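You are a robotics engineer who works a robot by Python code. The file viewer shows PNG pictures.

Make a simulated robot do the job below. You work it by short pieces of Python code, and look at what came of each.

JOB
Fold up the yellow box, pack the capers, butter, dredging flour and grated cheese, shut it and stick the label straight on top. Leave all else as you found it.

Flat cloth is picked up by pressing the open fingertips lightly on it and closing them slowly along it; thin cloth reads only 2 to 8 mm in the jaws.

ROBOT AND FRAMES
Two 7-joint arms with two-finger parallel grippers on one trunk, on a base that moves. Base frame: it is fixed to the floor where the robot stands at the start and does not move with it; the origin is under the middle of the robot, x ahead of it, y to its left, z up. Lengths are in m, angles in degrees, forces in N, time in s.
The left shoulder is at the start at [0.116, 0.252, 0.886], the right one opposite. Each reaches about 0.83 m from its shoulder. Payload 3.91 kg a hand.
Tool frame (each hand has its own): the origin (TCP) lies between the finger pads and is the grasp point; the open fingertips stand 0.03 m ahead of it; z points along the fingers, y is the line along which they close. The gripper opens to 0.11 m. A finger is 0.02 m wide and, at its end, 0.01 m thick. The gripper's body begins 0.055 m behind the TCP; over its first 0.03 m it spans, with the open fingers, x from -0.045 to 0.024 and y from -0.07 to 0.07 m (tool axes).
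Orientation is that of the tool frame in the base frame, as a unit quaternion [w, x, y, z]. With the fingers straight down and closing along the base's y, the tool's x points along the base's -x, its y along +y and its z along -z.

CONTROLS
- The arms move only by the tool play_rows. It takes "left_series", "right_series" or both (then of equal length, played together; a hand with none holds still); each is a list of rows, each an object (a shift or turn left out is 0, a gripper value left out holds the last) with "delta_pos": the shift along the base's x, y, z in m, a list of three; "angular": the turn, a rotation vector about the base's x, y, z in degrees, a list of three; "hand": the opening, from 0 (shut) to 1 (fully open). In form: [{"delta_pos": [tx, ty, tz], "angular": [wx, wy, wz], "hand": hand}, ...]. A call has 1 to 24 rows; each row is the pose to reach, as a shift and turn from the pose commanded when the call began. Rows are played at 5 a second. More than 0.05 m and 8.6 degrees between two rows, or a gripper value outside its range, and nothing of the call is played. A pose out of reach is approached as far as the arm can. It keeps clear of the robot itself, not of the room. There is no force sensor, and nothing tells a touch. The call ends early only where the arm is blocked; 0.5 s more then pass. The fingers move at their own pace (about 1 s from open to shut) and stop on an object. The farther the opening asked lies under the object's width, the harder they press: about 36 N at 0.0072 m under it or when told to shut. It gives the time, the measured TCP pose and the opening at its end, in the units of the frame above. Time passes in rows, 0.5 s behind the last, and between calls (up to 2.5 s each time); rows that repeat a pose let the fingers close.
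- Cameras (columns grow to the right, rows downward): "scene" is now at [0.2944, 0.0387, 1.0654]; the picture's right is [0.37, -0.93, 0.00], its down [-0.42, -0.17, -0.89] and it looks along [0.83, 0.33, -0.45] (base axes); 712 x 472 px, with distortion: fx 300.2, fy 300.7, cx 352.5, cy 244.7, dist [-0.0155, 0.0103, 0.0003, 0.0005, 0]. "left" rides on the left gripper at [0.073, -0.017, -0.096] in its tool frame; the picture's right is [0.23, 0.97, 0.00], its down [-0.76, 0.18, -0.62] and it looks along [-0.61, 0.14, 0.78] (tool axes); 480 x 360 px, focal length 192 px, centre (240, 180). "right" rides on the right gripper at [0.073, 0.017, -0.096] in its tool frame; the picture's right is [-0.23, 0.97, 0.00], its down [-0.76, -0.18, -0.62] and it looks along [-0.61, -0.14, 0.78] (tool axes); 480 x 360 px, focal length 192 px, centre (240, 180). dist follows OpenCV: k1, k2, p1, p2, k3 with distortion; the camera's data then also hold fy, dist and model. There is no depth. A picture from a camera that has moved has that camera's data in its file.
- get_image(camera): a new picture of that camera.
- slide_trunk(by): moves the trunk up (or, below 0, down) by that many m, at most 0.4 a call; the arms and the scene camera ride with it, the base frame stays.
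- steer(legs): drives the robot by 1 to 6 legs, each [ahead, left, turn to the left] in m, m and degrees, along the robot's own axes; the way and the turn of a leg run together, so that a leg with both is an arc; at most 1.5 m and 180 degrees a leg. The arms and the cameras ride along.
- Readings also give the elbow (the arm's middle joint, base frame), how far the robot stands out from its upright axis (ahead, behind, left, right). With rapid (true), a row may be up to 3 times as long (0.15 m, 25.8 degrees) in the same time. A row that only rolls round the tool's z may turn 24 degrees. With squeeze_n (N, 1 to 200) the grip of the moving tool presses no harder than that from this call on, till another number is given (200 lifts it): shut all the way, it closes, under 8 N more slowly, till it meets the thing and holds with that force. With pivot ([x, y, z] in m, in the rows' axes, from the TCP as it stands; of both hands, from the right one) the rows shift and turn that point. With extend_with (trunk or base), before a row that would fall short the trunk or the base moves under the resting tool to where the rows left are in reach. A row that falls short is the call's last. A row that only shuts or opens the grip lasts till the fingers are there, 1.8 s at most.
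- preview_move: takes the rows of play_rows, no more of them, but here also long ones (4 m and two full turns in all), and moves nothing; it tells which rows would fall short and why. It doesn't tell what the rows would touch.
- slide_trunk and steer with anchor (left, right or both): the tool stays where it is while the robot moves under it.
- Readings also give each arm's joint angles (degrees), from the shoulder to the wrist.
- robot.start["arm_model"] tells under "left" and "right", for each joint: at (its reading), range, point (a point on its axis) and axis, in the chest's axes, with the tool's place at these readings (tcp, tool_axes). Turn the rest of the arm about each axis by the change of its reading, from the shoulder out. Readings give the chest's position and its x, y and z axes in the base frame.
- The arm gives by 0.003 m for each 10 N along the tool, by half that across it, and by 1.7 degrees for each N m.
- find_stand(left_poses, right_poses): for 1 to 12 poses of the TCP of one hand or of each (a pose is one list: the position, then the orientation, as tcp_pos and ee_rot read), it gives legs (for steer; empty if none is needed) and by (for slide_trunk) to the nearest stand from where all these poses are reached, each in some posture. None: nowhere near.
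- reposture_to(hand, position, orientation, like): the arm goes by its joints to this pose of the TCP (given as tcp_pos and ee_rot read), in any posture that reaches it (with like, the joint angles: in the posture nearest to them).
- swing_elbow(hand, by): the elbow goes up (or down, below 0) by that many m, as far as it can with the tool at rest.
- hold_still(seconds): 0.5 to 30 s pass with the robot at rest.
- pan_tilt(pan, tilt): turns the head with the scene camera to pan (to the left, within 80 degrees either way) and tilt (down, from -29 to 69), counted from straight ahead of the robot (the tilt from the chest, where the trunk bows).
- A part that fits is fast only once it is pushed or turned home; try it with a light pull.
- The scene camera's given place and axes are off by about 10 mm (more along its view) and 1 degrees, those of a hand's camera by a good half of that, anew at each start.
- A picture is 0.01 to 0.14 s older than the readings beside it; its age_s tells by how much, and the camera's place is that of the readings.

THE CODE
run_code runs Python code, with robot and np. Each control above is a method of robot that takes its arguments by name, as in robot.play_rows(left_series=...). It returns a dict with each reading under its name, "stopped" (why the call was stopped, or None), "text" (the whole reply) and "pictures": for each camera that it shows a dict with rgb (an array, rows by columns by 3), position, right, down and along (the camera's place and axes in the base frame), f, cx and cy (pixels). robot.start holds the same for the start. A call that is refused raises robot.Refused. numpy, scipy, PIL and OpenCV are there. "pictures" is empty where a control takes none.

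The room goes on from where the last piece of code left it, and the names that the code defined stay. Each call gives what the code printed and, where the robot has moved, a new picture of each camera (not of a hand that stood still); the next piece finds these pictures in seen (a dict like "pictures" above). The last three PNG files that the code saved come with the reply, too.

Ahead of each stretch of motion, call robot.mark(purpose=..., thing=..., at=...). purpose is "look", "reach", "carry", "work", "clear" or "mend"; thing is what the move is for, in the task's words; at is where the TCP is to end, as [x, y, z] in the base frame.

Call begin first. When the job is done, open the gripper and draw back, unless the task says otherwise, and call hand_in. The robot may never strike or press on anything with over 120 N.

Request:
begin()

```text
The code runs in /workdir/runs/start0.
t: 0.0
left_tcp_pos: [0.3573, 0.242, 1.0413]
left_ee_rot: [-0.001, -0.001, 1.0, 0.001]
left_finger_gap: 0.1099
left_joint angles: [31.1, 134.4, 58.6, 108.8, -33.0, 104.6, -124.7]
left_elbow: [0.1798, 0.4722, 1.1311]
right_tcp_pos: [0.4518, -0.1145, 0.9932]
right_ee_rot: [0.0, 0.001, 1.0, 0.001]
right_finger_gap: 0.1101
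right_joint angles: [159.6, 27.1, -71.6, 97.0, -58.8, 115.2, -98.7]
right_elbow: [0.3855, -0.3795, 1.0375]
trunk travel left (down, up): [-0.15, 0.364]
robot x, y, heading: [0.0013, 0.0011, 0.1]
stands out: [0.5, 0.324, 0.55, 0.451]
chest position: [0.1023, -0.0005, 0.8993]
chest axes: [[0.7435, 0.0, -0.6687], [0.0, 1.0, 0.0], [0.6687, 0.0, 0.7435]]
head pan, tilt: [21.6, 26.8]
at 0 s; pictures: scene, right, left
```

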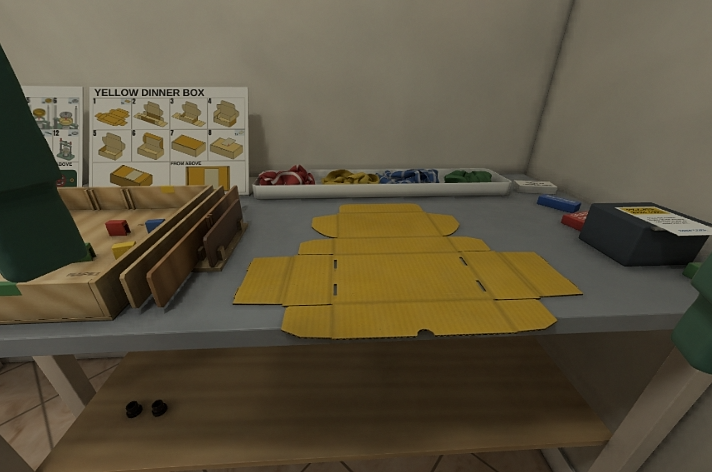

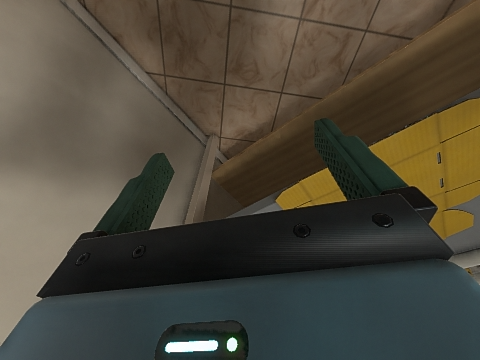

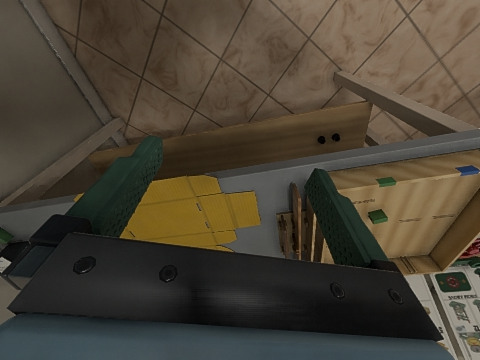

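```python
import numpy as np, cv2
from PIL import Image
print(robot.start.keys())
print(robot.start['text'])
print(robot.start['arm_model'])
for k,v in robot.start['pictures'].items():
    print(k,{a:b for a,b in v.items() if a!='rgb'})
def save(rgb,name,box=None,s=3):
    im=Image.fromarray(np.asarray(rgb).astype(np.uint8))
    if box: im=im.crop(box)
    im=im.resize((int(im.width*s),int(im.height*s)),Image.BICUBIC); im.save(name)
sc=robot.start['pictures']['scene']['rgb']
save(sc,'a.png',(80,80,260,200),7)
save(sc,'b.png',None,2.4)
print([m for m in dir(robot) if not m.startswith('_')])
```

```text
dict_keys(['stopped', 'text', 't', 'left_tcp_pos', 'left_ee_rot', 'left_finger_gap', 'left_joint angles', 'left_elbow', 'right_tcp_pos', 'right_ee_rot', 'right_finger_gap', 'right_joint angles', 'right_elbow', 'trunk travel left (down, up)', 'robot x, y, heading', 'stands out', 'chest position', 'chest axes', 'head pan, tilt', 'pictures', 'arm_model'])
t: 0.0
left_tcp_pos: [0.3573, 0.242, 1.0413]
left_ee_rot: [-0.001, -0.001, 1.0, 0.001]
left_finger_gap: 0.1099
left_joint angles: [31.1, 134.4, 58.6, 108.8, -33.0, 104.6, -124.7]
left_elbow: [0.1798, 0.4722, 1.1311]
right_tcp_pos: [0.4518, -0.1145, 0.9932]
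right_ee_rot: [0.0, 0.001, 1.0, 0.001]
right_finger_gap: 0.1101
right_joint angles: [159.6, 27.1, -71.6, 97.0, -58.8, 115.2, -98.7]
right_elbow: [0.3855, -0.3795, 1.0375]
trunk travel left (down, up): [-0.15, 0.364]
robot x, y, heading: [0.0013, 0.0011, 0.1]
stands out: [0.5, 0.324, 0.55, 0.451]
chest position: [0.1023, -0.0005, 0.8993]
chest axes: [[0.7435, 0.0, -0.6687], [0.0, 1.0, 0.0], [0.6687, 0.0, 0.7435]]
head pan, tilt: [21.6, 26.8]
{'left': {'at': [31.1, 134.39, 58.55, 108.81, -33.0, 104.59, -124.72], 'range': [[-66.0, 170.0], [-23.0, 147.0], [-147.0, 147.0], [2.0, 144.0], [-164.0, 164.0], [-115.0, 115.0], [-172.0, 172.0]], 'point': [[0.02, 0.182, 0.0], [0.02, 0.252, 0.0], [-0.0161, 0.3233, 0.0598], [-0.0963, 0.4719, 0.2231], [-0.0816, 0.4083, 0.3024], [-0.0311, 0.2421, 0.4186], [0.0056, 0.2421, 0.3777]], 'axis': [[0.0, -1.0, 0.0], [0.8563, 0.0, 0.5165], [0.3613, -0.7146, -0.599], [0.9231, 0.365, 0.1214], [-0.2413, 0.7953, -0.5561], [0.6111, 0.5697, 0.5496], [-0.6687, 0.0001, 0.7435]], 'slides': [False, False, False, False, False, False, False], 'tcp': [0.0959, 0.2421, 0.2773], 'tool_axes': [[-0.7435, -0.0001, -0.6687], [0.0, 1.0, -0.0001], [0.6687, -0.0001, -0.7435]]}, 'right': {'at': [159.65, 27.15, -71.6, 97.0, -58.78, 115.16, -98.69], 'range': [[-66.0, 170.0], [-23.0, 147.0], [-147.0, 147.0], [2.0, 144.0], [-164.0, 164.0], [-115.0, 115.0], [-172.0, 172.0]], 'point': [[0.02, -0.182, 0.0], [0.02, -0.252, 0.0], [0.0509, -0.2976, 0.0833], [0.1186, -0.3785, 0.2931], [0.1094, -0.3012, 0.3602], [0.0714, -0.1145, 0.4459], [0.1082, -0.1144, 0.405]], 'axis': [[0.0, -1.0, 0.0], [0.9376, 0.0, -0.3478], [0.3095, -0.4563, 0.8343], [-0.9397, -0.2808, 0.195], [-0.1819, 0.8936, 0.4103], [-0.7346, 0.1538, -0.6608], [0.6689, 0.0017, -0.7433]], 'slides': [False, False, False, False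, False, False, False], 'tcp': [0.1985, -0.1142, 0.3046], 'tool_axes': [[-0.7433, 0.0027, -0.6689], [0.0009, 1.0, 0.0031], [0.6689, 0.0017, -0.7433]]}}
scene {'position': array([0.2944, 0.0387, 1.0654]), 'right': array([ 0.3677, -0.93  ,  0.    ]), 'down': array([-0.4187, -0.1656, -0.8929]), 'along': array([ 0.8303,  0.3283, -0.4503]), 'f': 300.2, 'cx': 352.5, 'cy': 244.7, 'fy': 300.7, 'dist': array([-0.0155,  0.0103,  0.0003,  0.0005,  0.    ]), 'model': 'radial', 'age_s': 0.029}
right {'position': array([ 0.3805, -0.0988,  1.0887]), 'right': array([0.2302, 0.9731, 0.0013]), 'down': array([ 0.7607, -0.1807,  0.6234]), 'along': array([ 0.6068, -0.1424, -0.7819]), 'f': 191.8, 'cx': 240.0, 'cy': 180.0, 'age_s': 0.052}
left {'position': array([0.2851, 0.2219, 1.1369]), 'right': array([-2.268e-01,  9.739e-01, -6.000e-04]), 'down': array([0.7622, 0.1778, 0.6225]), 'along': array([ 0.6064,  0.1407, -0.7825]), 'f': 191.8, 'cx': 240.0, 'cy': 180.0, 'age_s': 0.02}
['Refused', 'start']
at 0 s; pictures: a.png, b.png
```

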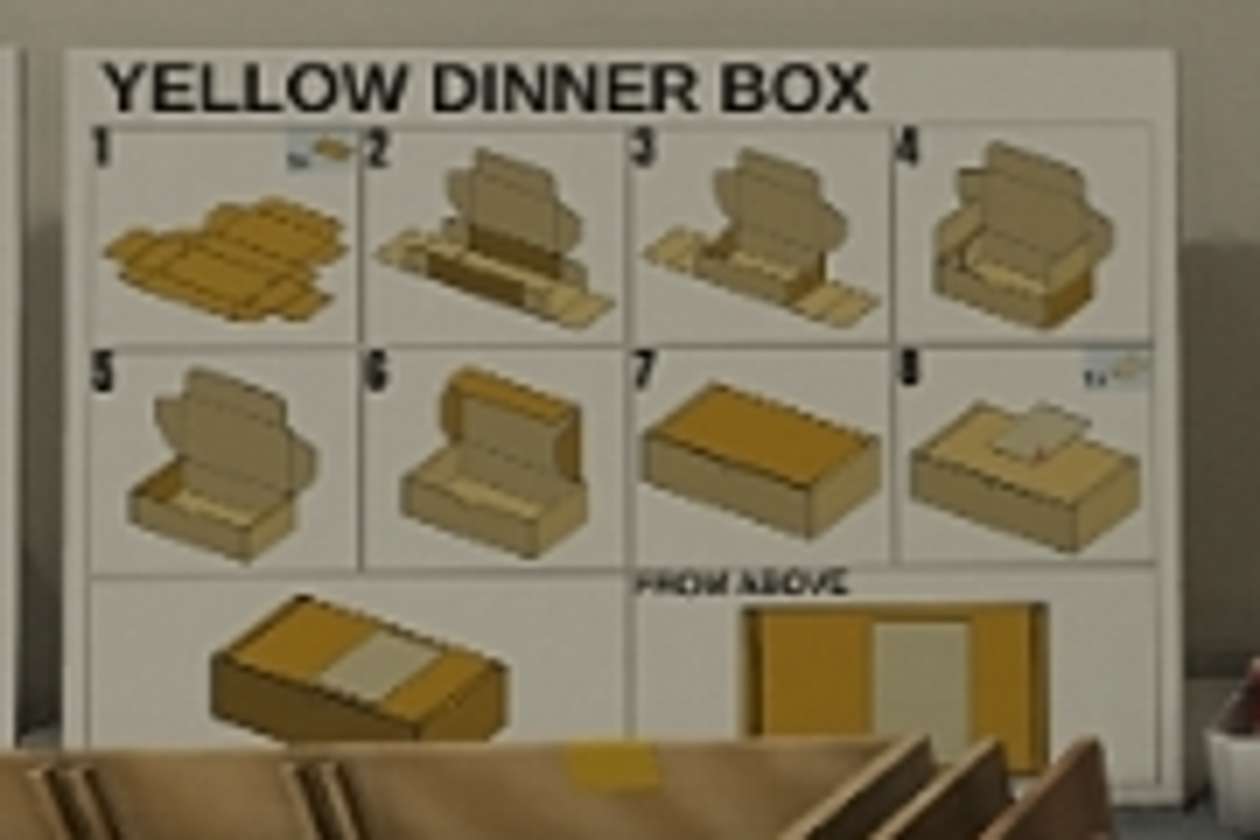

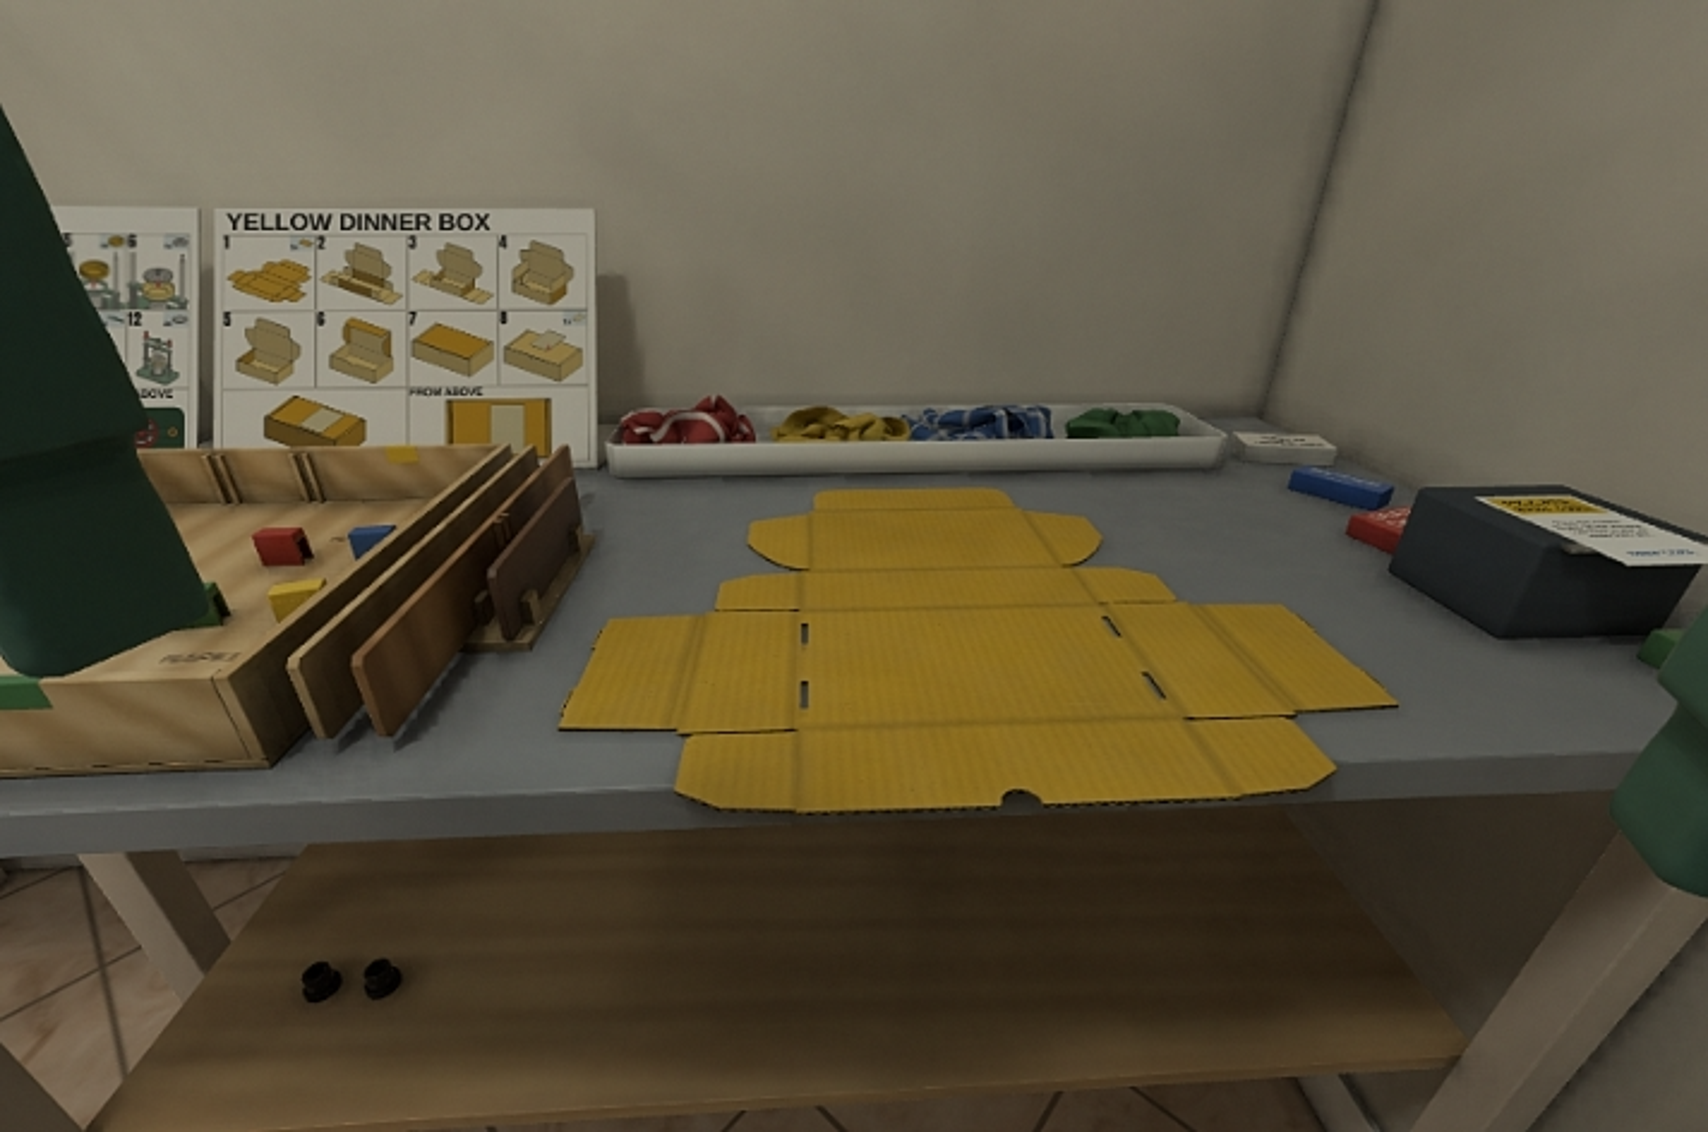

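```python
from scipy.spatial.transform import Rotation as Rot
from scipy.optimize import least_squares
np.set_printoptions(precision=4,suppress=True,linewidth=160)
def Kof(c):
    return np.array([[c['f'],0,c['cx']],[0,c.get('fy',c['f']),c['cy']],[0,0,1.]])
def ray(c,uv):
    d=np.array(c.get('dist',np.zeros(5)),float)
    p=cv2.undistortPoints(np.array([[uv]],float),Kof(c),d)[0,0]
    r=p[0]*np.array(c['right'])+p[1]*np.array(c['down'])+np.array(c['along'])
    return r/np.linalg.norm(r)
def onz(c,uv,z):
    r=ray(c,uv);p=np.array(c['position']);return p+r*(z-p[2])/r[2]
def proj(c,P):
    P=np.atleast_2d(np.array(P,float))-np.array(c['position'])
    Q=np.stack([P@c['right'],P@c['down'],P@c['along']],1)
    d=np.array(c.get('dist',np.zeros(5)),float)
    return cv2.projectPoints(Q,np.zeros(3),np.zeros(3),Kof(c),d)[0][:,0]
def tri(obs):
    A=np.zeros((3,3));b=np.zeros(3)
    for c,uv in obs:
        r=ray(c,uv);M=np.eye(3)-np.outer(r,r);A+=M;b+=M@c['position']
    P=np.linalg.solve(A,b)
    return P,[np.linalg.norm(np.cross(P-c['position'],ray(c,uv))) for c,uv in obs]
from PIL import ImageDraw
def zoom(c,name,box,s=4,grid=20,gain=1.0):
    rgb=c['rgb'] if isinstance(c,dict) else c
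    im=Image.fromarray(np.clip(np.asarray(rgb).astype(float)*gain,0,255).astype(np.uint8)).crop(box)
    im=im.resize((int(im.width*s),int(im.height*s)),Image.BICUBIC)
    d=ImageDraw.Draw(im)
    if grid:
      for x in range((box[0]//grid+1)*grid,box[2],grid):
        X=(x-box[0]+.5)*s; d.line([(X,0),(X,8)],fill=(255,0,0)); d.text((X+2,8),str(x),fill=(255,255,255))
        for y in range((box[1]//grid+1)*grid,box[3],grid):
            Y=(y-box[1]+.5)*s; d.line([(X-2,Y),(X+2,Y)],fill=(255,0,0));d.line([(X,Y-2),(X,Y+2)],fill=(255,0,0))
      for y in range((box[1]//grid+1)*grid,box[3],grid):
        Y=(y-box[1]+.5)*s; d.text((2,Y-5),str(y),fill=(255,255,255))
    im.save(name)
S0=robot.start['pictures']
zoom(S0['scene'],'a.png',(220,190,600,350),4.5,gain=1.3)
zoom(S0['left'],'b.png',(100,150,340,290),6,gain=1.3)
zoom(S0['right'],'c.png',(260,80,480,270),6,gain=1.3)
```

```text
at 0 s; pictures: a.png, b.png, c.png
```

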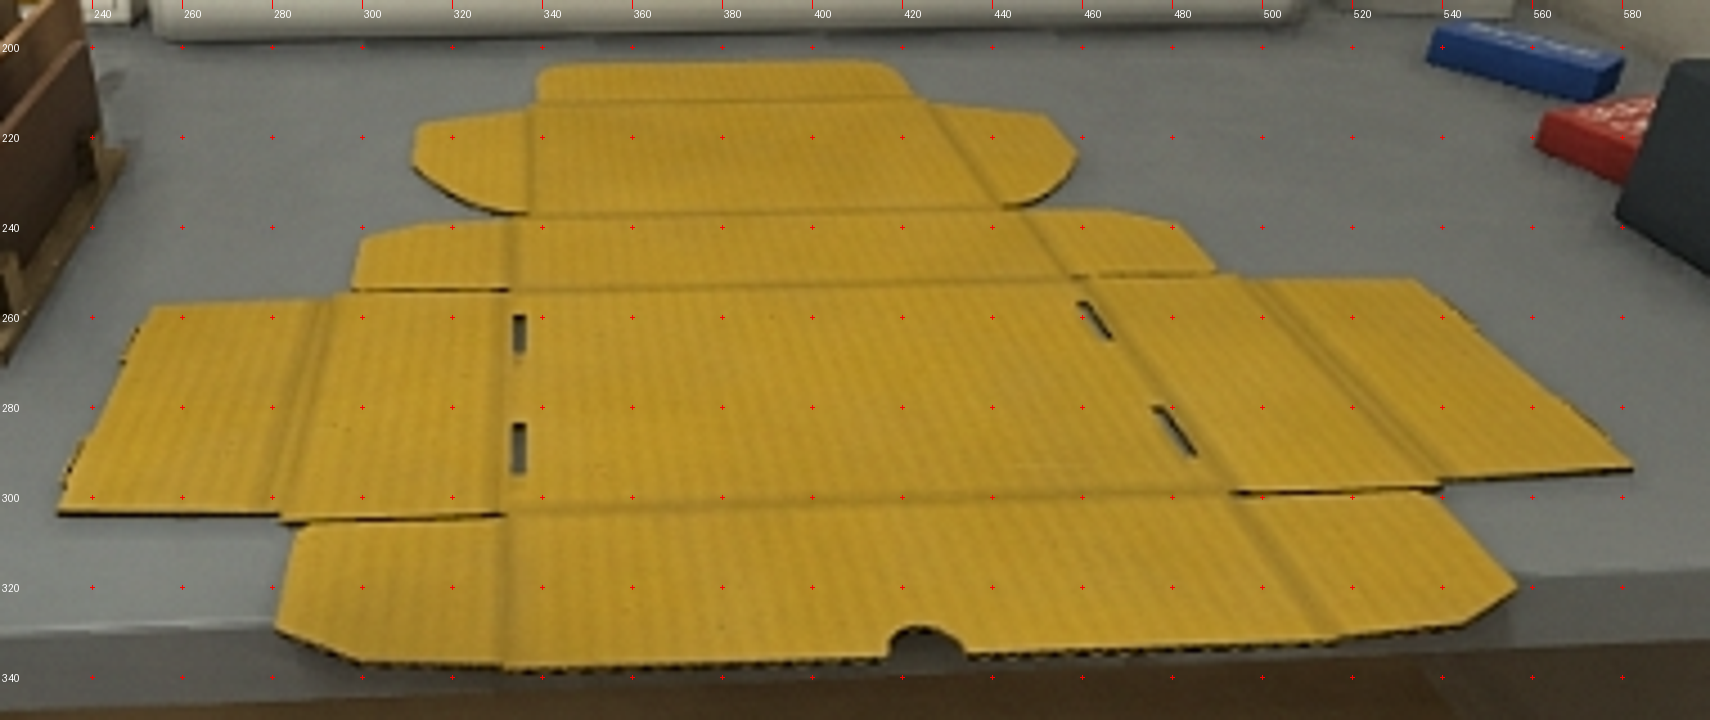

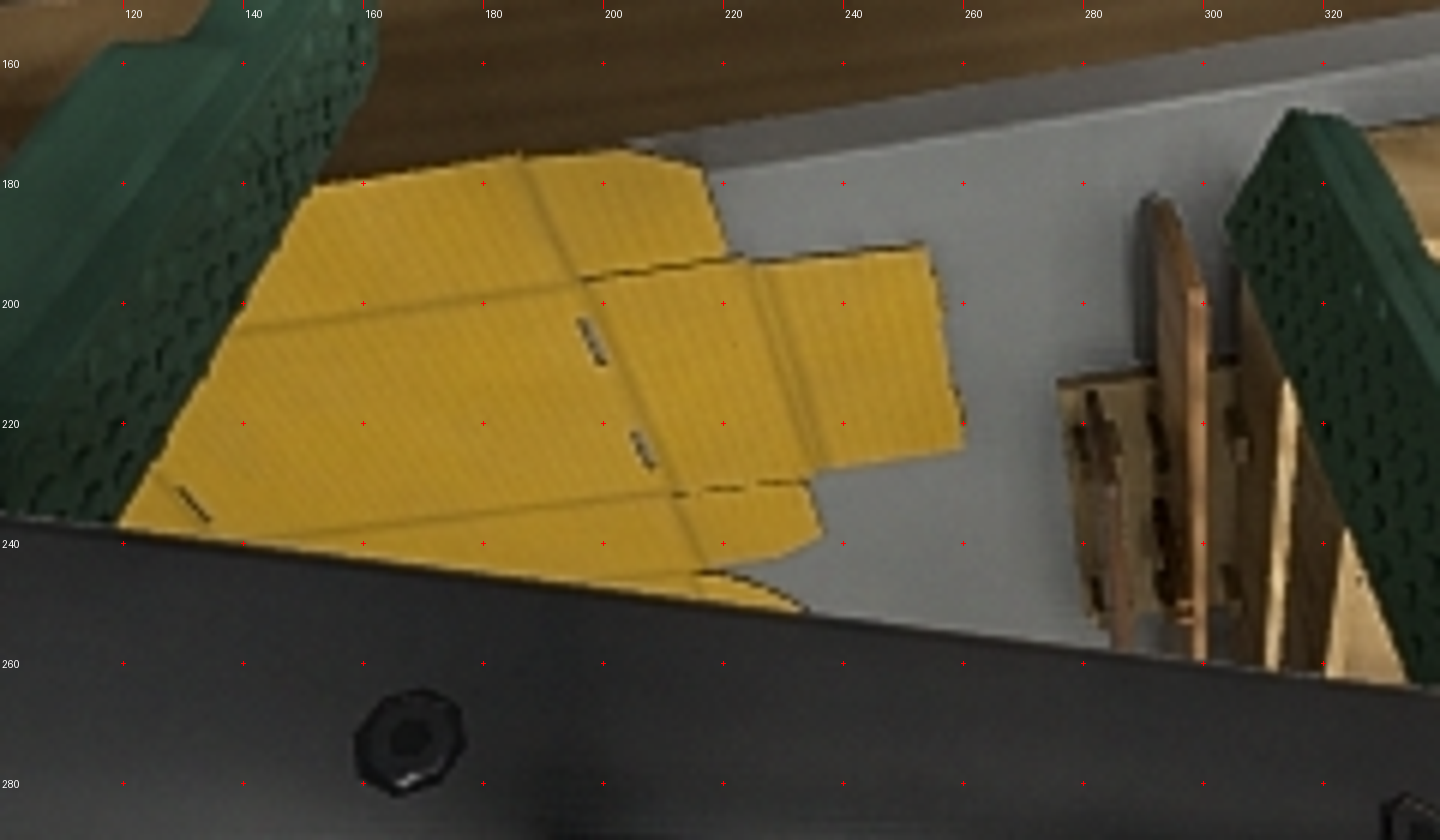

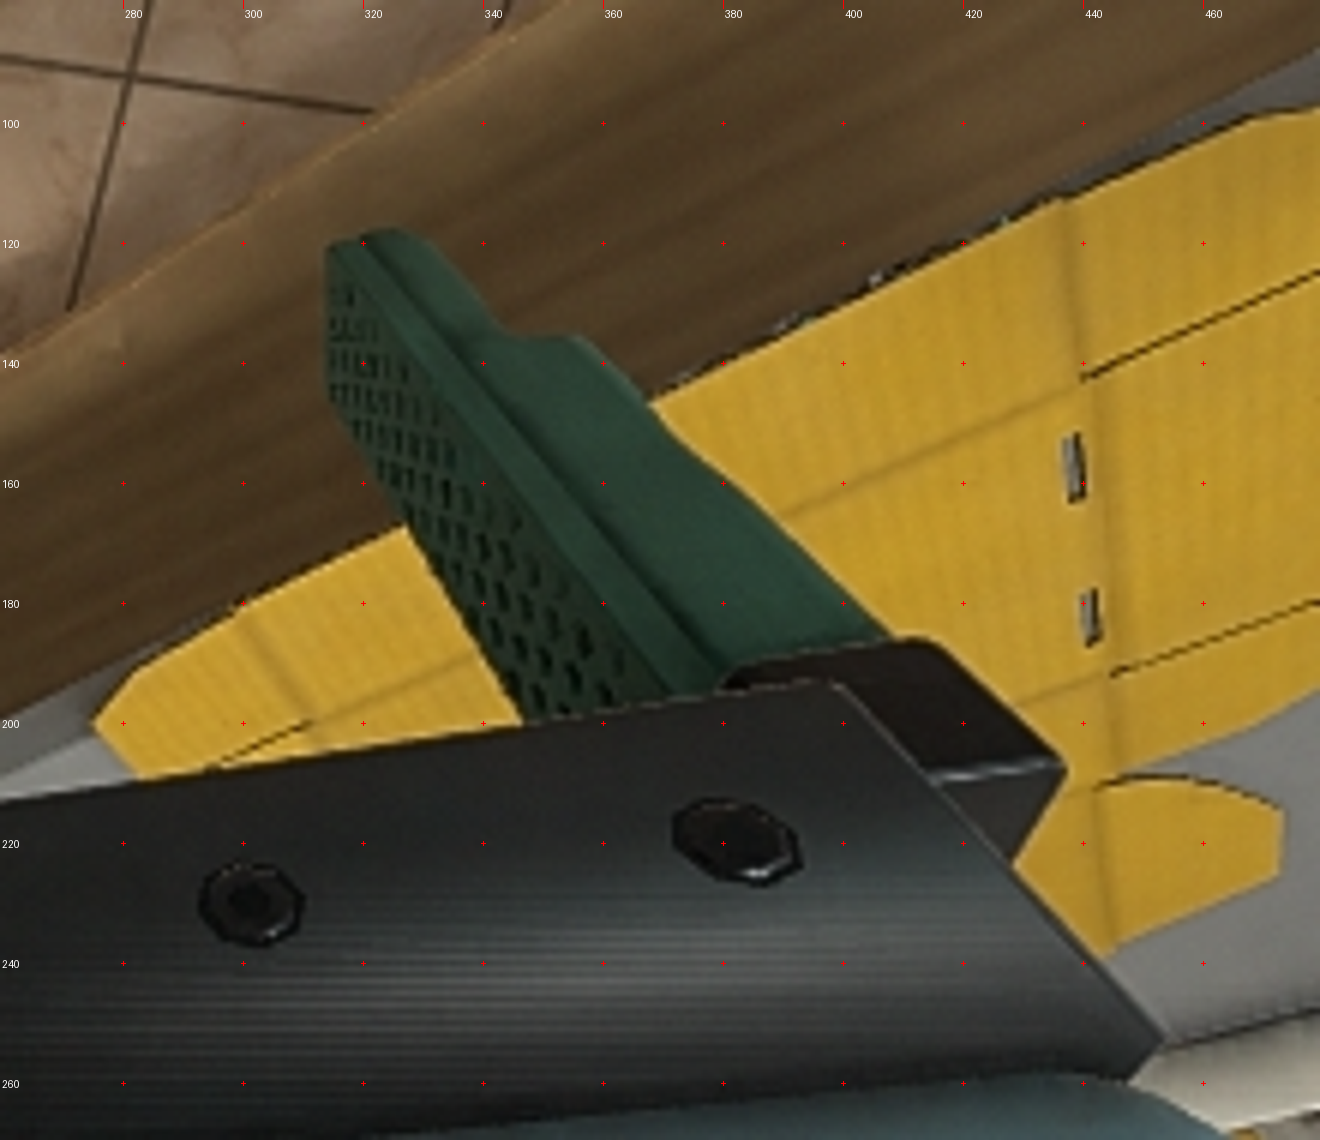

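```python
sc,L,R=S0['scene'],S0['left'],S0['right']
print(tri([(sc,(334.8,289)),(L,(198.3,206.3)),(R,(438.5,157.3))]))
print(tri([(sc,(335,263.7)),(L,(206.6,224.3)),(R,(441.2,182.3))]))
print(tri([(sc,(331.5,303.5)),(L,(196.3,196)),(R,(439.7,142.5))]))
print(tri([(sc,(332.5,254)),(L,(211.7,231.8)),(R,(444.7,192))]))
print(tri([(sc,(331.5,337.5)),(L,(186,175)),(R,(436.5,112.7))]))
print(tri([(sc,(232.5,303)),(L,(253.5,190.5))]))
print(tri([(sc,(556.5,320)),(R,(275,200))]))
print(tri([(sc,(493,298.7)),(R,(311.5,199.7))]))
robot.mark(purpose='look',thing='goods and label',at=[0.4518,-0.1145,0.9932])
r=robot.pan_tilt(pan=-12,tilt=30)
print(r['text']); print(r['pictures'].keys())
```

```text
(array([0.6372, 0.2006, 0.8036]), [np.float64(0.004381018233590044), np.float64(0.00776545508584368), np.float64(0.003668902659018184)])
(array([0.7021, 0.2292, 0.8043]), [np.float64(0.0035804957980566307), np.float64(0.0068564447691371825), np.float64(0.004486042013481497)])
(array([0.6064, 0.1922, 0.8013]), [np.float64(0.004430997562949485), np.float64(0.007307682009375536), np.float64(0.002968939547729046)])
(array([0.7325, 0.2473, 0.804 ]), [np.float64(0.004024429992184346), np.float64(0.0066101221853179645), np.float64(0.0045508283989809245)])
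(array([0.5476, 0.1649, 0.8021]), [np.float64(0.006186077603357757), np.float64(0.007866231480897951), np.float64(0.001763377138936889)])
(array([0.5515, 0.3172, 0.8097]), [np.float64(0.00768686746163787), np.float64(0.007686867461637982)])
(array([ 0.6627, -0.0925,  0.8109]), [np.float64(8.82043116925477e-05), np.float64(8.820431169276727e-05)])
(array([ 0.6824, -0.0195,  0.8088]), [np.float64(0.0009200180897713612), np.float64(0.0009200180897714431)])
t: 1.4
left_tcp_pos: [0.3573, 0.242, 1.0413]
left_ee_rot: [-0.001, -0.001, 1.0, 0.001]
left_finger_gap: 0.1099
left_joint angles: [31.1, 134.4, 58.5, 108.8, -33.0, 104.6, -124.7]
left_elbow: [0.1798, 0.4722, 1.1311]
right_tcp_pos: [0.4518, -0.1145, 0.9933]
right_ee_rot: [0.0, 0.001, 1.0, 0.001]
right_finger_gap: 0.1101
right_joint angles: [159.6, 27.2, -71.6, 97.0, -58.8, 115.2, -98.7]
right_elbow: [0.3855, -0.3795, 1.0375]
trunk travel left (down, up): [-0.15, 0.364]
robot x, y, heading: [0.0013, 0.0011, 0.1]
stands out: [0.5, 0.324, 0.55, 0.451]
chest position: [0.1023, -0.0005, 0.8993]
chest axes: [[0.7435, 0.0, -0.6687], [0.0, 1.0, 0.0], [0.6687, 0.0, 0.7435]]
head pan, tilt: [-12.0, 29.9]
dict_keys([])
at 1 s; pictures: scene
```

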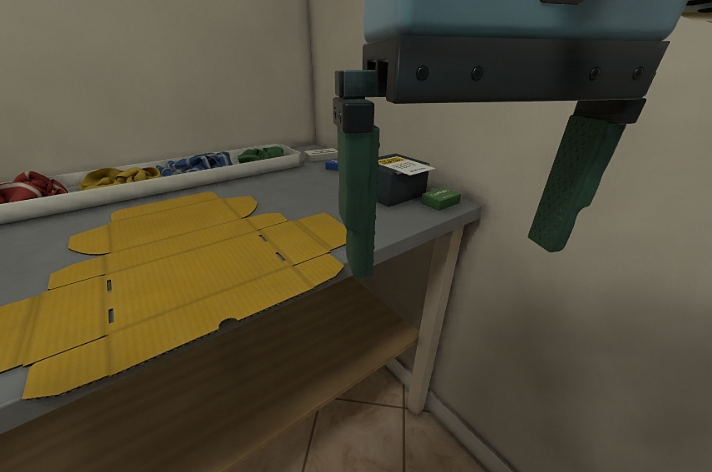

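```python
S1=seen['scene']
zoom(S1,'a.png',(280,120,500,260),7,gain=1.5)
zoom(sc,'b.png',(490,160,712,300),7,gain=1.5)
Z=0.803
pts=dict(baseFL=(331.5,303.5),baseFR=(493,298.7),baseBL=(332.5,254),baseBR=(461,251),fwL=(331.5,337.5),fwR=(517,331),lidBL=(337,237),lidBR=(442,235.5),lidFL=(337,212.5),lidFR=(424,211),tuck=(380,203),sideLF=(232.5,303),sideLB=(253,257.5),sideRF=(582.5,293),sideRB=(534.5,251.3),edge1=(222,330),edge2=(595,316),edge3=(10,338))
for k,v in pts.items(): print(k,onz(sc,v,Z))
print('corner',onz(S1,(480,206),0.8),onz(S1,(314,145),0.8),onz(S1,(0,405),0.8))
print('floor wall',onz(S1,(515,471),0.0),onz(S1,(430,408),0.0),onz(S1,(385,370),0))
```

```text
baseFL [0.5978 0.1903 0.803 ]
baseFR [ 0.6927 -0.0205  0.803 ]
baseBL [0.7297 0.2502 0.803 ]
baseBR [0.8285 0.0321 0.803 ]
fwL [0.5384 0.1624 0.803 ]
fwR [ 0.6327 -0.0469  0.803 ]
lidBL [0.799  0.2723 0.803 ]
lidBR [0.8856 0.0734 0.803 ]
lidFL [0.9279 0.3303 0.803 ]
lidFR [1.0175 0.1325 0.803 ]
tuck [1.0356 0.2526 0.803 ]
sideLF [0.5474 0.3201 0.803 ]
sideLB [0.6653 0.3773 0.803 ]
sideRF [ 0.7562 -0.1441  0.803 ]
sideRB [ 0.8779 -0.0959  0.803 ]
edge1 [0.4995 0.2946 0.803 ]
edge2 [ 0.7017 -0.1457  0.803 ]
edge3 [0.3952 0.5223 0.803 ]
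corner [ 0.8494 -0.4307  0.8   ] [ 1.5736 -0.1311  0.8   ] [0.5231 0.2551 0.8   ]
floor wall [ 0.6338 -0.6031  0.    ] [ 0.8739 -0.4328  0.    ] [ 1.0628 -0.3206  0.    ]
at 1 s; pictures: a.png, b.png
```

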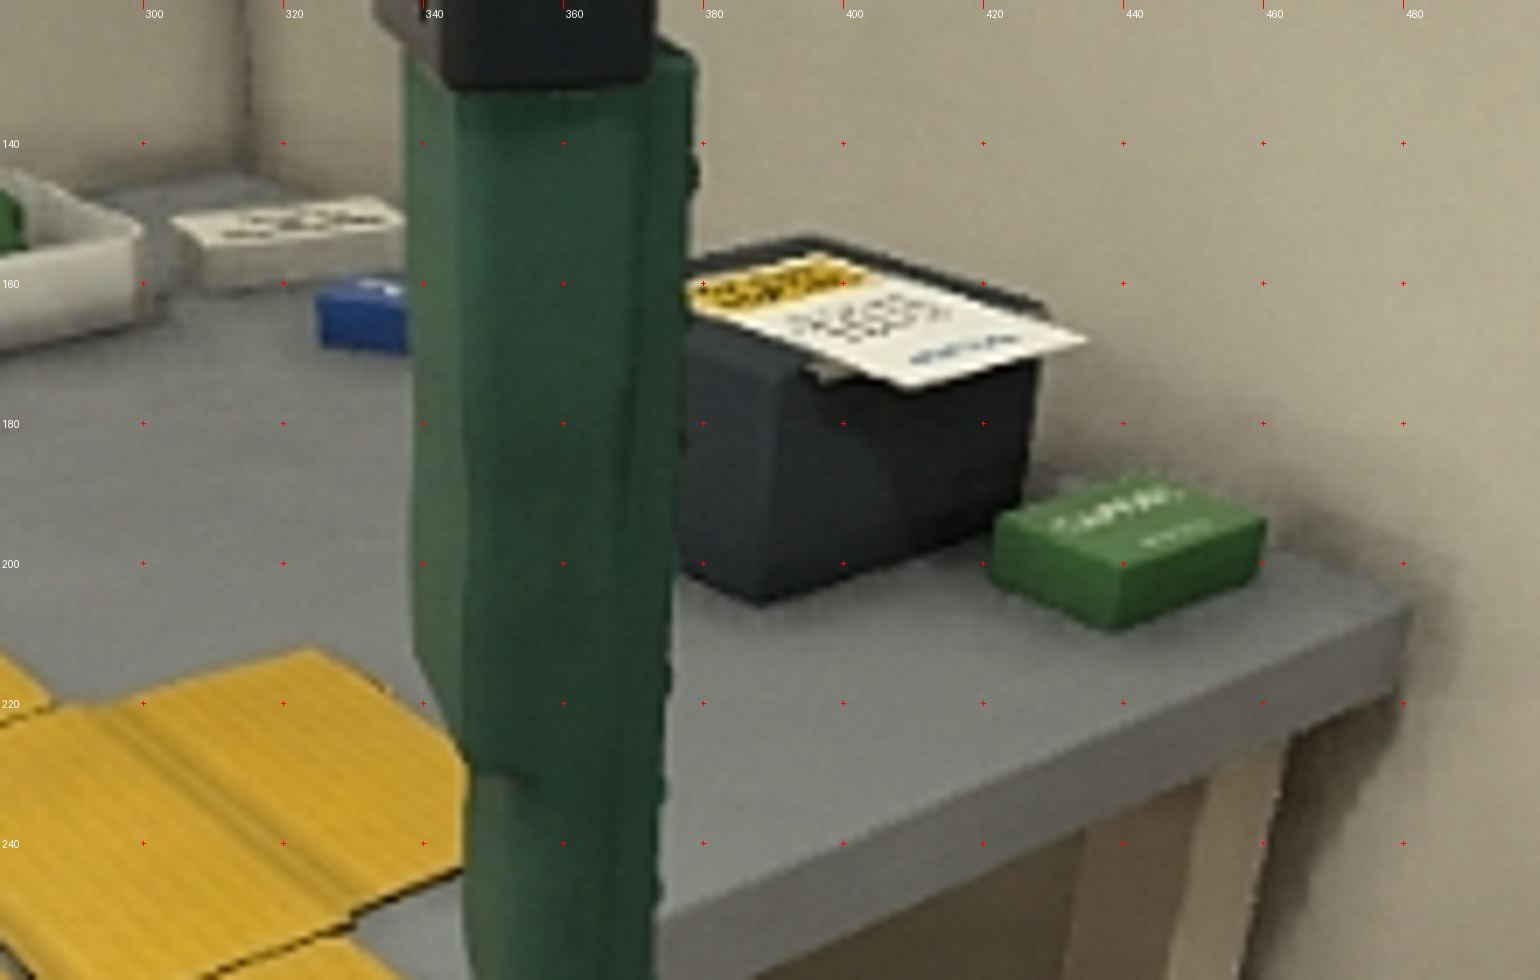

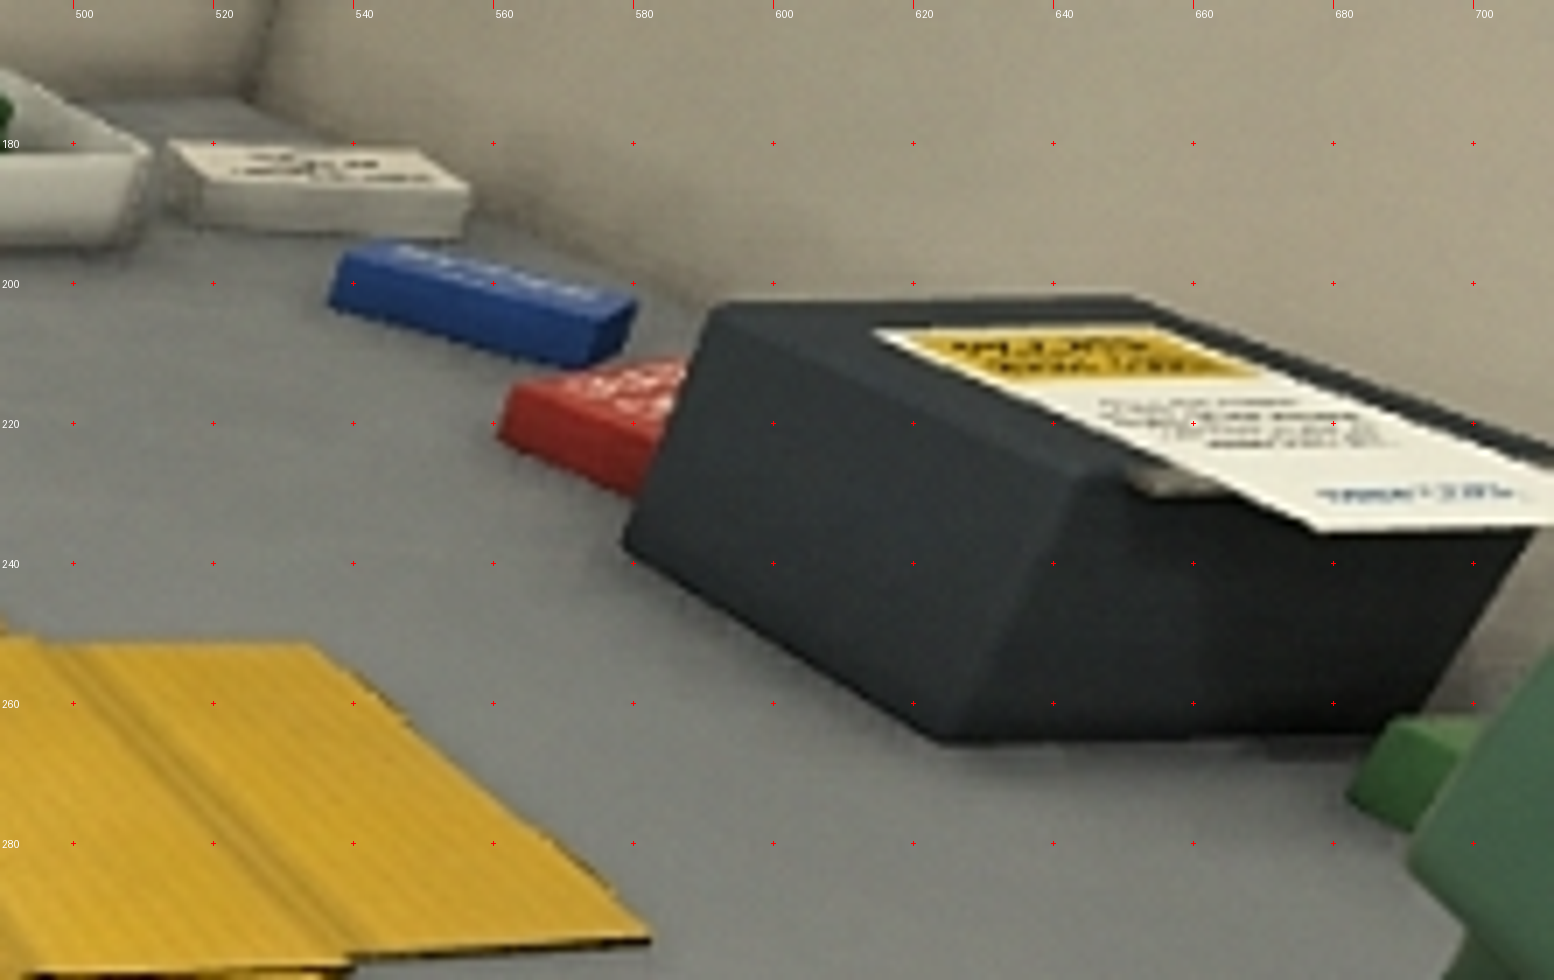

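```python
TH=np.radians(24.4)
def Rz(a): return Rot.from_euler('z',a,degrees=True).as_matrix()
def Rx(a): return Rot.from_euler('x',a,degrees=True).as_matrix()
def Ry(a): return Rot.from_euler('y',a,degrees=True).as_matrix()
RT=Rz(24.4)
def W(p): return RT@np.array(p,float)      # table axes -> base frame
def T(p): return (RT.T@np.array(p,float).T).T
def quat(Rm):
    q=Rot.from_matrix(Rm).as_quat(); return [q[3],q[0],q[1],q[2]]
def mat(q): return Rot.from_quat([q[1],q[2],q[3],q[0]]).as_matrix()
DOWN=np.diag([-1.,1,-1])
for k,v in pts.items(): print(k,T(onz(sc,v,Z)))
for k,v in dict(white=(536,193),blue=(555,207),red=(560.5,222),disp1=(624,265.5),disp2=(578.5,237),disp3=(692,264),green=(682,273),tray=(380,197),wall=(525,174),rack=(222,271),rack2=(247,226),board=(163,307)).items(): print(k,T(onz(sc,v,0.8)))
def pose(p,Rm): return list(map(float,W(p)))+list(map(float,quat(RT@Rm)))
for U in (0.7,0.9,1.0,1.1,1.2):
    try:
        r=robot.find_stand(left_poses=[pose((U,-0.1,0.84),DOWN)],right_poses=[pose((U,-0.3,0.84),DOWN)])
        print(U,r['text'])
    except Exception as e: print(U,e)
```

```text
baseFL [ 0.623  -0.0737  0.803 ]
baseFR [ 0.6224 -0.3048  0.803 ]
baseBL [ 0.7679 -0.0736  0.803 ]
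baseBR [ 0.7678 -0.313   0.803 ]
fwL [ 0.5574 -0.0745  0.803 ]
fwR [ 0.5568 -0.304   0.803 ]
lidBL [ 0.8402 -0.0821  0.803 ]
lidBR [ 0.8368 -0.299   0.803 ]
lidFL [ 0.9814 -0.0825  0.803 ]
lidFR [ 0.9814 -0.2996  0.803 ]
tuck [ 1.0475 -0.1978  0.803 ]
sideLF [0.6307 0.0654 0.803 ]
sideLB [0.7618 0.0687 0.803 ]
sideRF [ 0.6291 -0.4436  0.803 ]
sideRB [ 0.7598 -0.45    0.803 ]
edge1 [0.5766 0.062  0.803 ]
edge2 [ 0.5789 -0.4225  0.803 ]
edge3 [0.5757 0.3124 0.803 ]
white [ 1.1261 -0.6787  0.8   ]
blue [ 1.0032 -0.6548  0.8   ]
red [ 0.9028 -0.6003  0.8   ]
disp1 [ 0.7069 -0.5786  0.8   ]
disp2 [ 0.8222 -0.5833  0.8   ]
disp3 [ 0.7063 -0.7002  0.8   ]
green [ 0.6792 -0.6529  0.8   ]
tray [ 1.1086 -0.206   0.8   ]
wall [ 1.3589 -0.7796  0.8   ]
rack [0.7229 0.1112 0.8   ]
rack2 [0.9144 0.1197 0.8   ]
board [0.6301 0.1617 0.8   ]
0.7 legs: [[0.225, 0.075, 0.0]]
by: 0.0
0.9 legs: [[0.375, 0.075, 0.0], [0.0, 0.0, 15.0]]
by: 0.0
1.0 legs: [[0.45, 0.075, 0.0], [0.0, 0.0, 15.0]]
by: 0.1
1.1 legs: [[0.525, 0.0, 0.0], [0.0, 0.0, 30.0]]
by: 0.2
1.2 legs: None
by: None
at 1 s; pictures: scene
```

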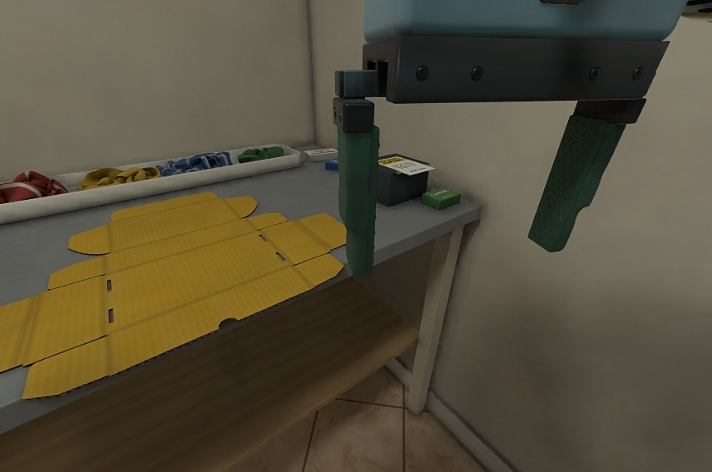

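```python
print(W((0.2,-0.17,0)))
robot.mark(purpose='reach',thing='yellow box',at=[0.57,0.25,1.25])
r=robot.slide_trunk(by=0.25); print(r['text'])
```

```text
[ 0.2524 -0.0722  0.    ]
t: 5.0
left_tcp_pos: [0.3576, 0.2431, 1.2908]
left_ee_rot: [-0.002, -0.001, 1.0, 0.001]
left_finger_gap: 0.1099
left_joint angles: [12.2, 139.3, 54.1, 101.2, -35.9, 102.4, -131.7]
left_elbow: [0.1492, 0.4482, 1.3899]
right_tcp_pos: [0.4533, -0.1143, 1.2425]
right_ee_rot: [-0.001, 0.0, 1.0, 0.001]
right_finger_gap: 0.1101
right_joint angles: [144.7, 24.5, -76.1, 86.4, -63.8, 115.2, -108.8]
right_elbow: [0.3397, -0.3613, 1.2877]
trunk travel left (down, up): [-0.4, 0.114]
robot x, y, heading: [0.0013, 0.0011, 0.1]
stands out: [0.5, 0.291, 0.53, 0.437]
chest position: [0.0457, 0.0001, 1.1449]
chest axes: [[0.8922, 0.0, -0.4516], [0.0, 1.0, 0.0], [0.4516, 0.0, 0.8922]]
head pan, tilt: [-12.0, 29.9]
at 5 s; pictures: scene, right, left
```

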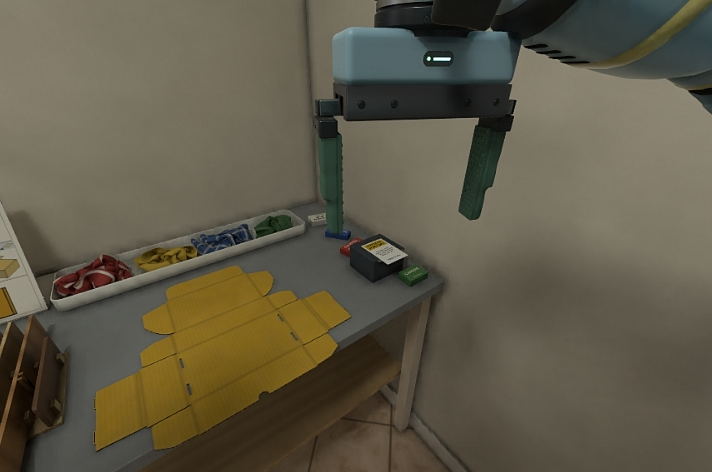

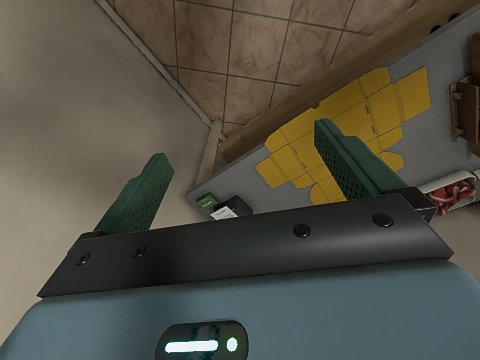

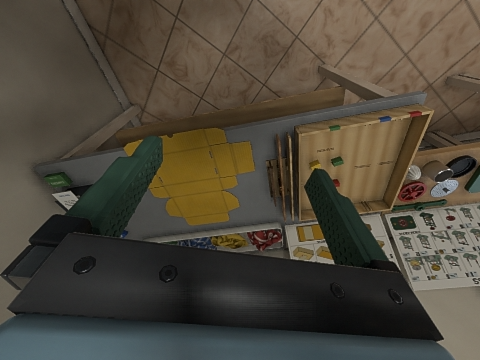

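```python
AM=robot.start['arm_model']
def rod(a,t):
    K=np.array([[0,-a[2],a[1]],[a[2],0,-a[0]],[-a[1],a[0],0]]); return np.eye(3)+np.sin(t)*K+(1-np.cos(t))*K@K
AMn={h:dict(at=np.array(m['at']),rg=np.array(m['range']),pt=np.array(m['point']),ax=np.array(m['axis'])/np.linalg.norm(m['axis'],axis=1)[:,None],tcp=np.array(m['tcp']),R=Rot.from_matrix(np.array(m['tool_axes']).T).as_matrix()) for h,m in AM.items()}
def fk_c(h,q):
    m=AMn[h];Rm=np.eye(3);t=np.zeros(3);P=[];A=[]
    for i in range(7):
        P.append(Rm@m['pt'][i]+t);A.append(Rm@m['ax'][i])
        Ri=rod(m['ax'][i],np.radians(q[i]-m['at'][i]))
        t=t+Rm@(m['pt'][i]-Ri@m['pt'][i]);Rm=Rm@Ri
    return Rm@m['tcp']+t,Rm@m['R'],np.array(P),np.array(A)
def chest(r): return np.array(r['chest position']),np.array(r['chest axes']).T
def fk(h,q,ch):
    p,Rm,P,A=fk_c(h,q);return ch[0]+ch[1]@p,ch[1]@Rm,ch[0]+P@ch[1].T
for h in ('left','right'):
    p,Rm,P=fk(h,r[h+'_joint angles'],chest(r));print(p,r[h+'_tcp_pos'],quat(Rm),P[3],r[h+'_elbow'])
    p,Rm,P,A=fk_c(h,np.zeros(7));print(p,'\n',Rm,'\n',P,'\n',A)
S2=dict(seen)
zoom(S2['scene'],'a.png',(290,190,450,300),9,gain=1.5)
```

```text
[0.3573 0.2422 1.2901] [0.3576, 0.2431, 1.2908] [np.float64(-0.0014096900997645088), np.float64(3.647743843479454e-05), np.float64(0.9999989690130884), np.float64(-0.00027095383298054375)] [0.1484 0.4507 1.3909] [0.1492, 0.4482, 1.3899]
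[ 0.02    0.2521 -0.83  ] 
 [[-1.     -0.      0.0001]
 [-0.      1.      0.0001]
 [-0.0001  0.0001 -1.    ]] 
 [[ 0.02    0.182   0.    ]
 [ 0.02    0.252   0.    ]
 [ 0.02    0.252  -0.0998]
 [ 0.05    0.252  -0.3328]
 [ 0.0199  0.252  -0.431 ]
 [ 0.02    0.252  -0.64  ]
 [ 0.02    0.2521 -0.695 ]] 
 [[ 0.     -1.      0.    ]
 [ 1.      0.     -0.    ]
 [ 0.      0.      1.    ]
 [ 0.     -1.     -0.    ]
 [ 0.0001 -0.      1.    ]
 [ 0.0001 -1.     -0.0001]
 [-0.0001 -0.0001  1.    ]]
[ 0.4524 -0.1146  1.2423] [0.4533, -0.1143, 1.2425] [np.float64(-4.851254606419521e-05), np.float64(0.0012524650118904209), np.float64(0.9999991523998719), np.float64(0.0003523882302177055)] [ 0.3386 -0.3634  1.2894] [0.3397, -0.3613, 1.2877]
[ 0.0199 -0.2521 -0.83  ] 
 [[-1.     -0.0001 -0.0002]
 [-0.0001  1.     -0.0001]
 [ 0.0002 -0.0001 -1.    ]] 
 [[ 0.02   -0.182   0.    ]
 [ 0.02   -0.252   0.    ]
 [ 0.02   -0.252  -0.0999]
 [ 0.05   -0.252  -0.3328]
 [ 0.02   -0.2521 -0.431 ]
 [ 0.0199 -0.2521 -0.64  ]
 [ 0.0199 -0.2521 -0.695 ]] 
 [[ 0.     -1.      0.    ]
 [-1.      0.      0.    ]
 [-0.0001  0.     -1.    ]
 [ 0.0001 -1.     -0.    ]
 [-0.0002  0.     -1.    ]
 [ 0.0001 -1.      0.0001]
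 [-0.0002 -0.0001 -1.    ]]
at 5 s; pictures: a.png
```

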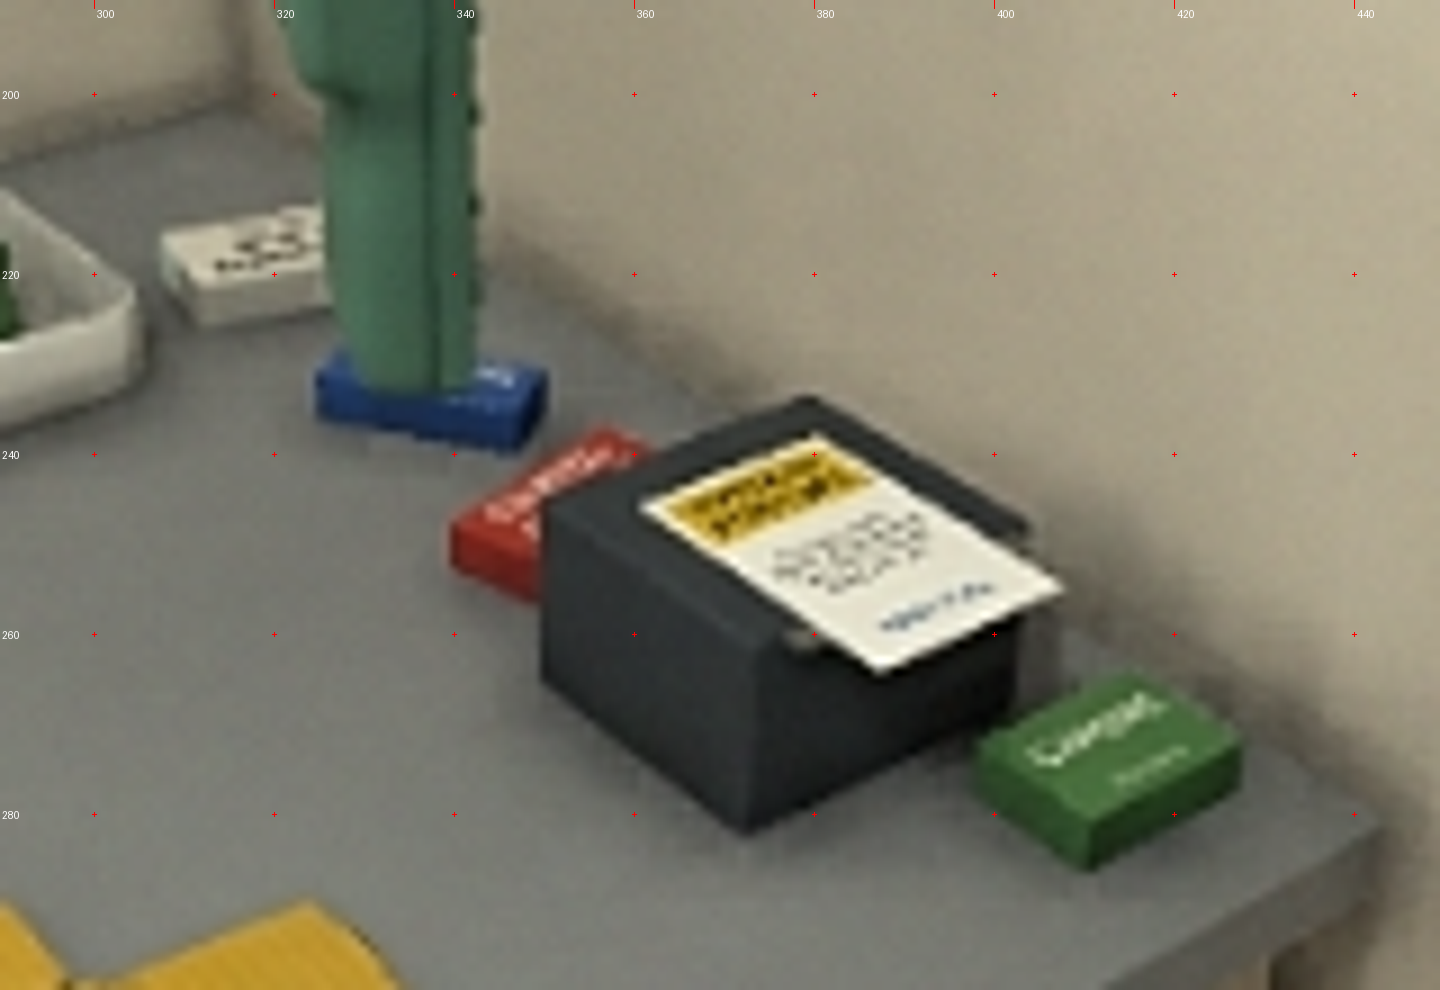

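```python
def leg_to(cur,U,V,hd):
    x,y,h=cur; d=(W((U,V,0))[:2]-np.array([x,y])); a=np.radians(h)
    d=np.array([[np.cos(a),np.sin(a)],[-np.sin(a),np.cos(a)]])@d
    t=np.radians(hd-h)
    if abs(t)>1e-4:
        M=np.array([[np.sin(t)/t,-(1-np.cos(t))/t],[(1-np.cos(t))/t,np.sin(t)/t]]); d=np.linalg.solve(M,d)
    return [float(d[0]),float(d[1]),float(hd-h)]
lg=leg_to(r['robot x, y, heading'],0.26,-0.18,24.4);print(lg)
robot.mark(purpose='reach',thing='yellow box',at=[0.55,0.3,1.29])
r=robot.steer(legs=[lg]);print(r['text'])
r=robot.pan_tilt(pan=0,tilt=50)
```

```text
[0.29274623104037856, -0.12296396643395667, 24.299999999999997]
t: 7.7
left_tcp_pos: [0.5277, 0.3184, 1.2914]
left_ee_rot: [0.0, -0.219, 0.976, 0.0]
left_finger_gap: 0.1099
left_joint angles: [12.2, 139.4, 54.1, 101.0, -36.0, 102.4, -131.7]
left_elbow: [0.2509, 0.4184, 1.3941]
right_tcp_pos: [0.7651, 0.0358, 1.2438]
right_ee_rot: [0.0, -0.217, 0.976, 0.001]
right_finger_gap: 0.1101
right_joint angles: [144.7, 24.5, -76.0, 86.4, -63.7, 115.2, -108.8]
right_elbow: [0.7705, -0.2385, 1.2894]
trunk travel left (down, up): [-0.399, 0.115]
robot x, y, heading: [0.3116, -0.0539, 24.8]
stands out: [0.499, 0.291, 0.53, 0.437]
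chest position: [0.3483, -0.0341, 1.1447]
chest axes: [[0.8074, 0.3801, -0.4513], [-0.4259, 0.9047, -0.0001], [0.4082, 0.1923, 0.8924]]
head pan, tilt: [-12.0, 29.9]
at 9 s; pictures: scene, right, left
```

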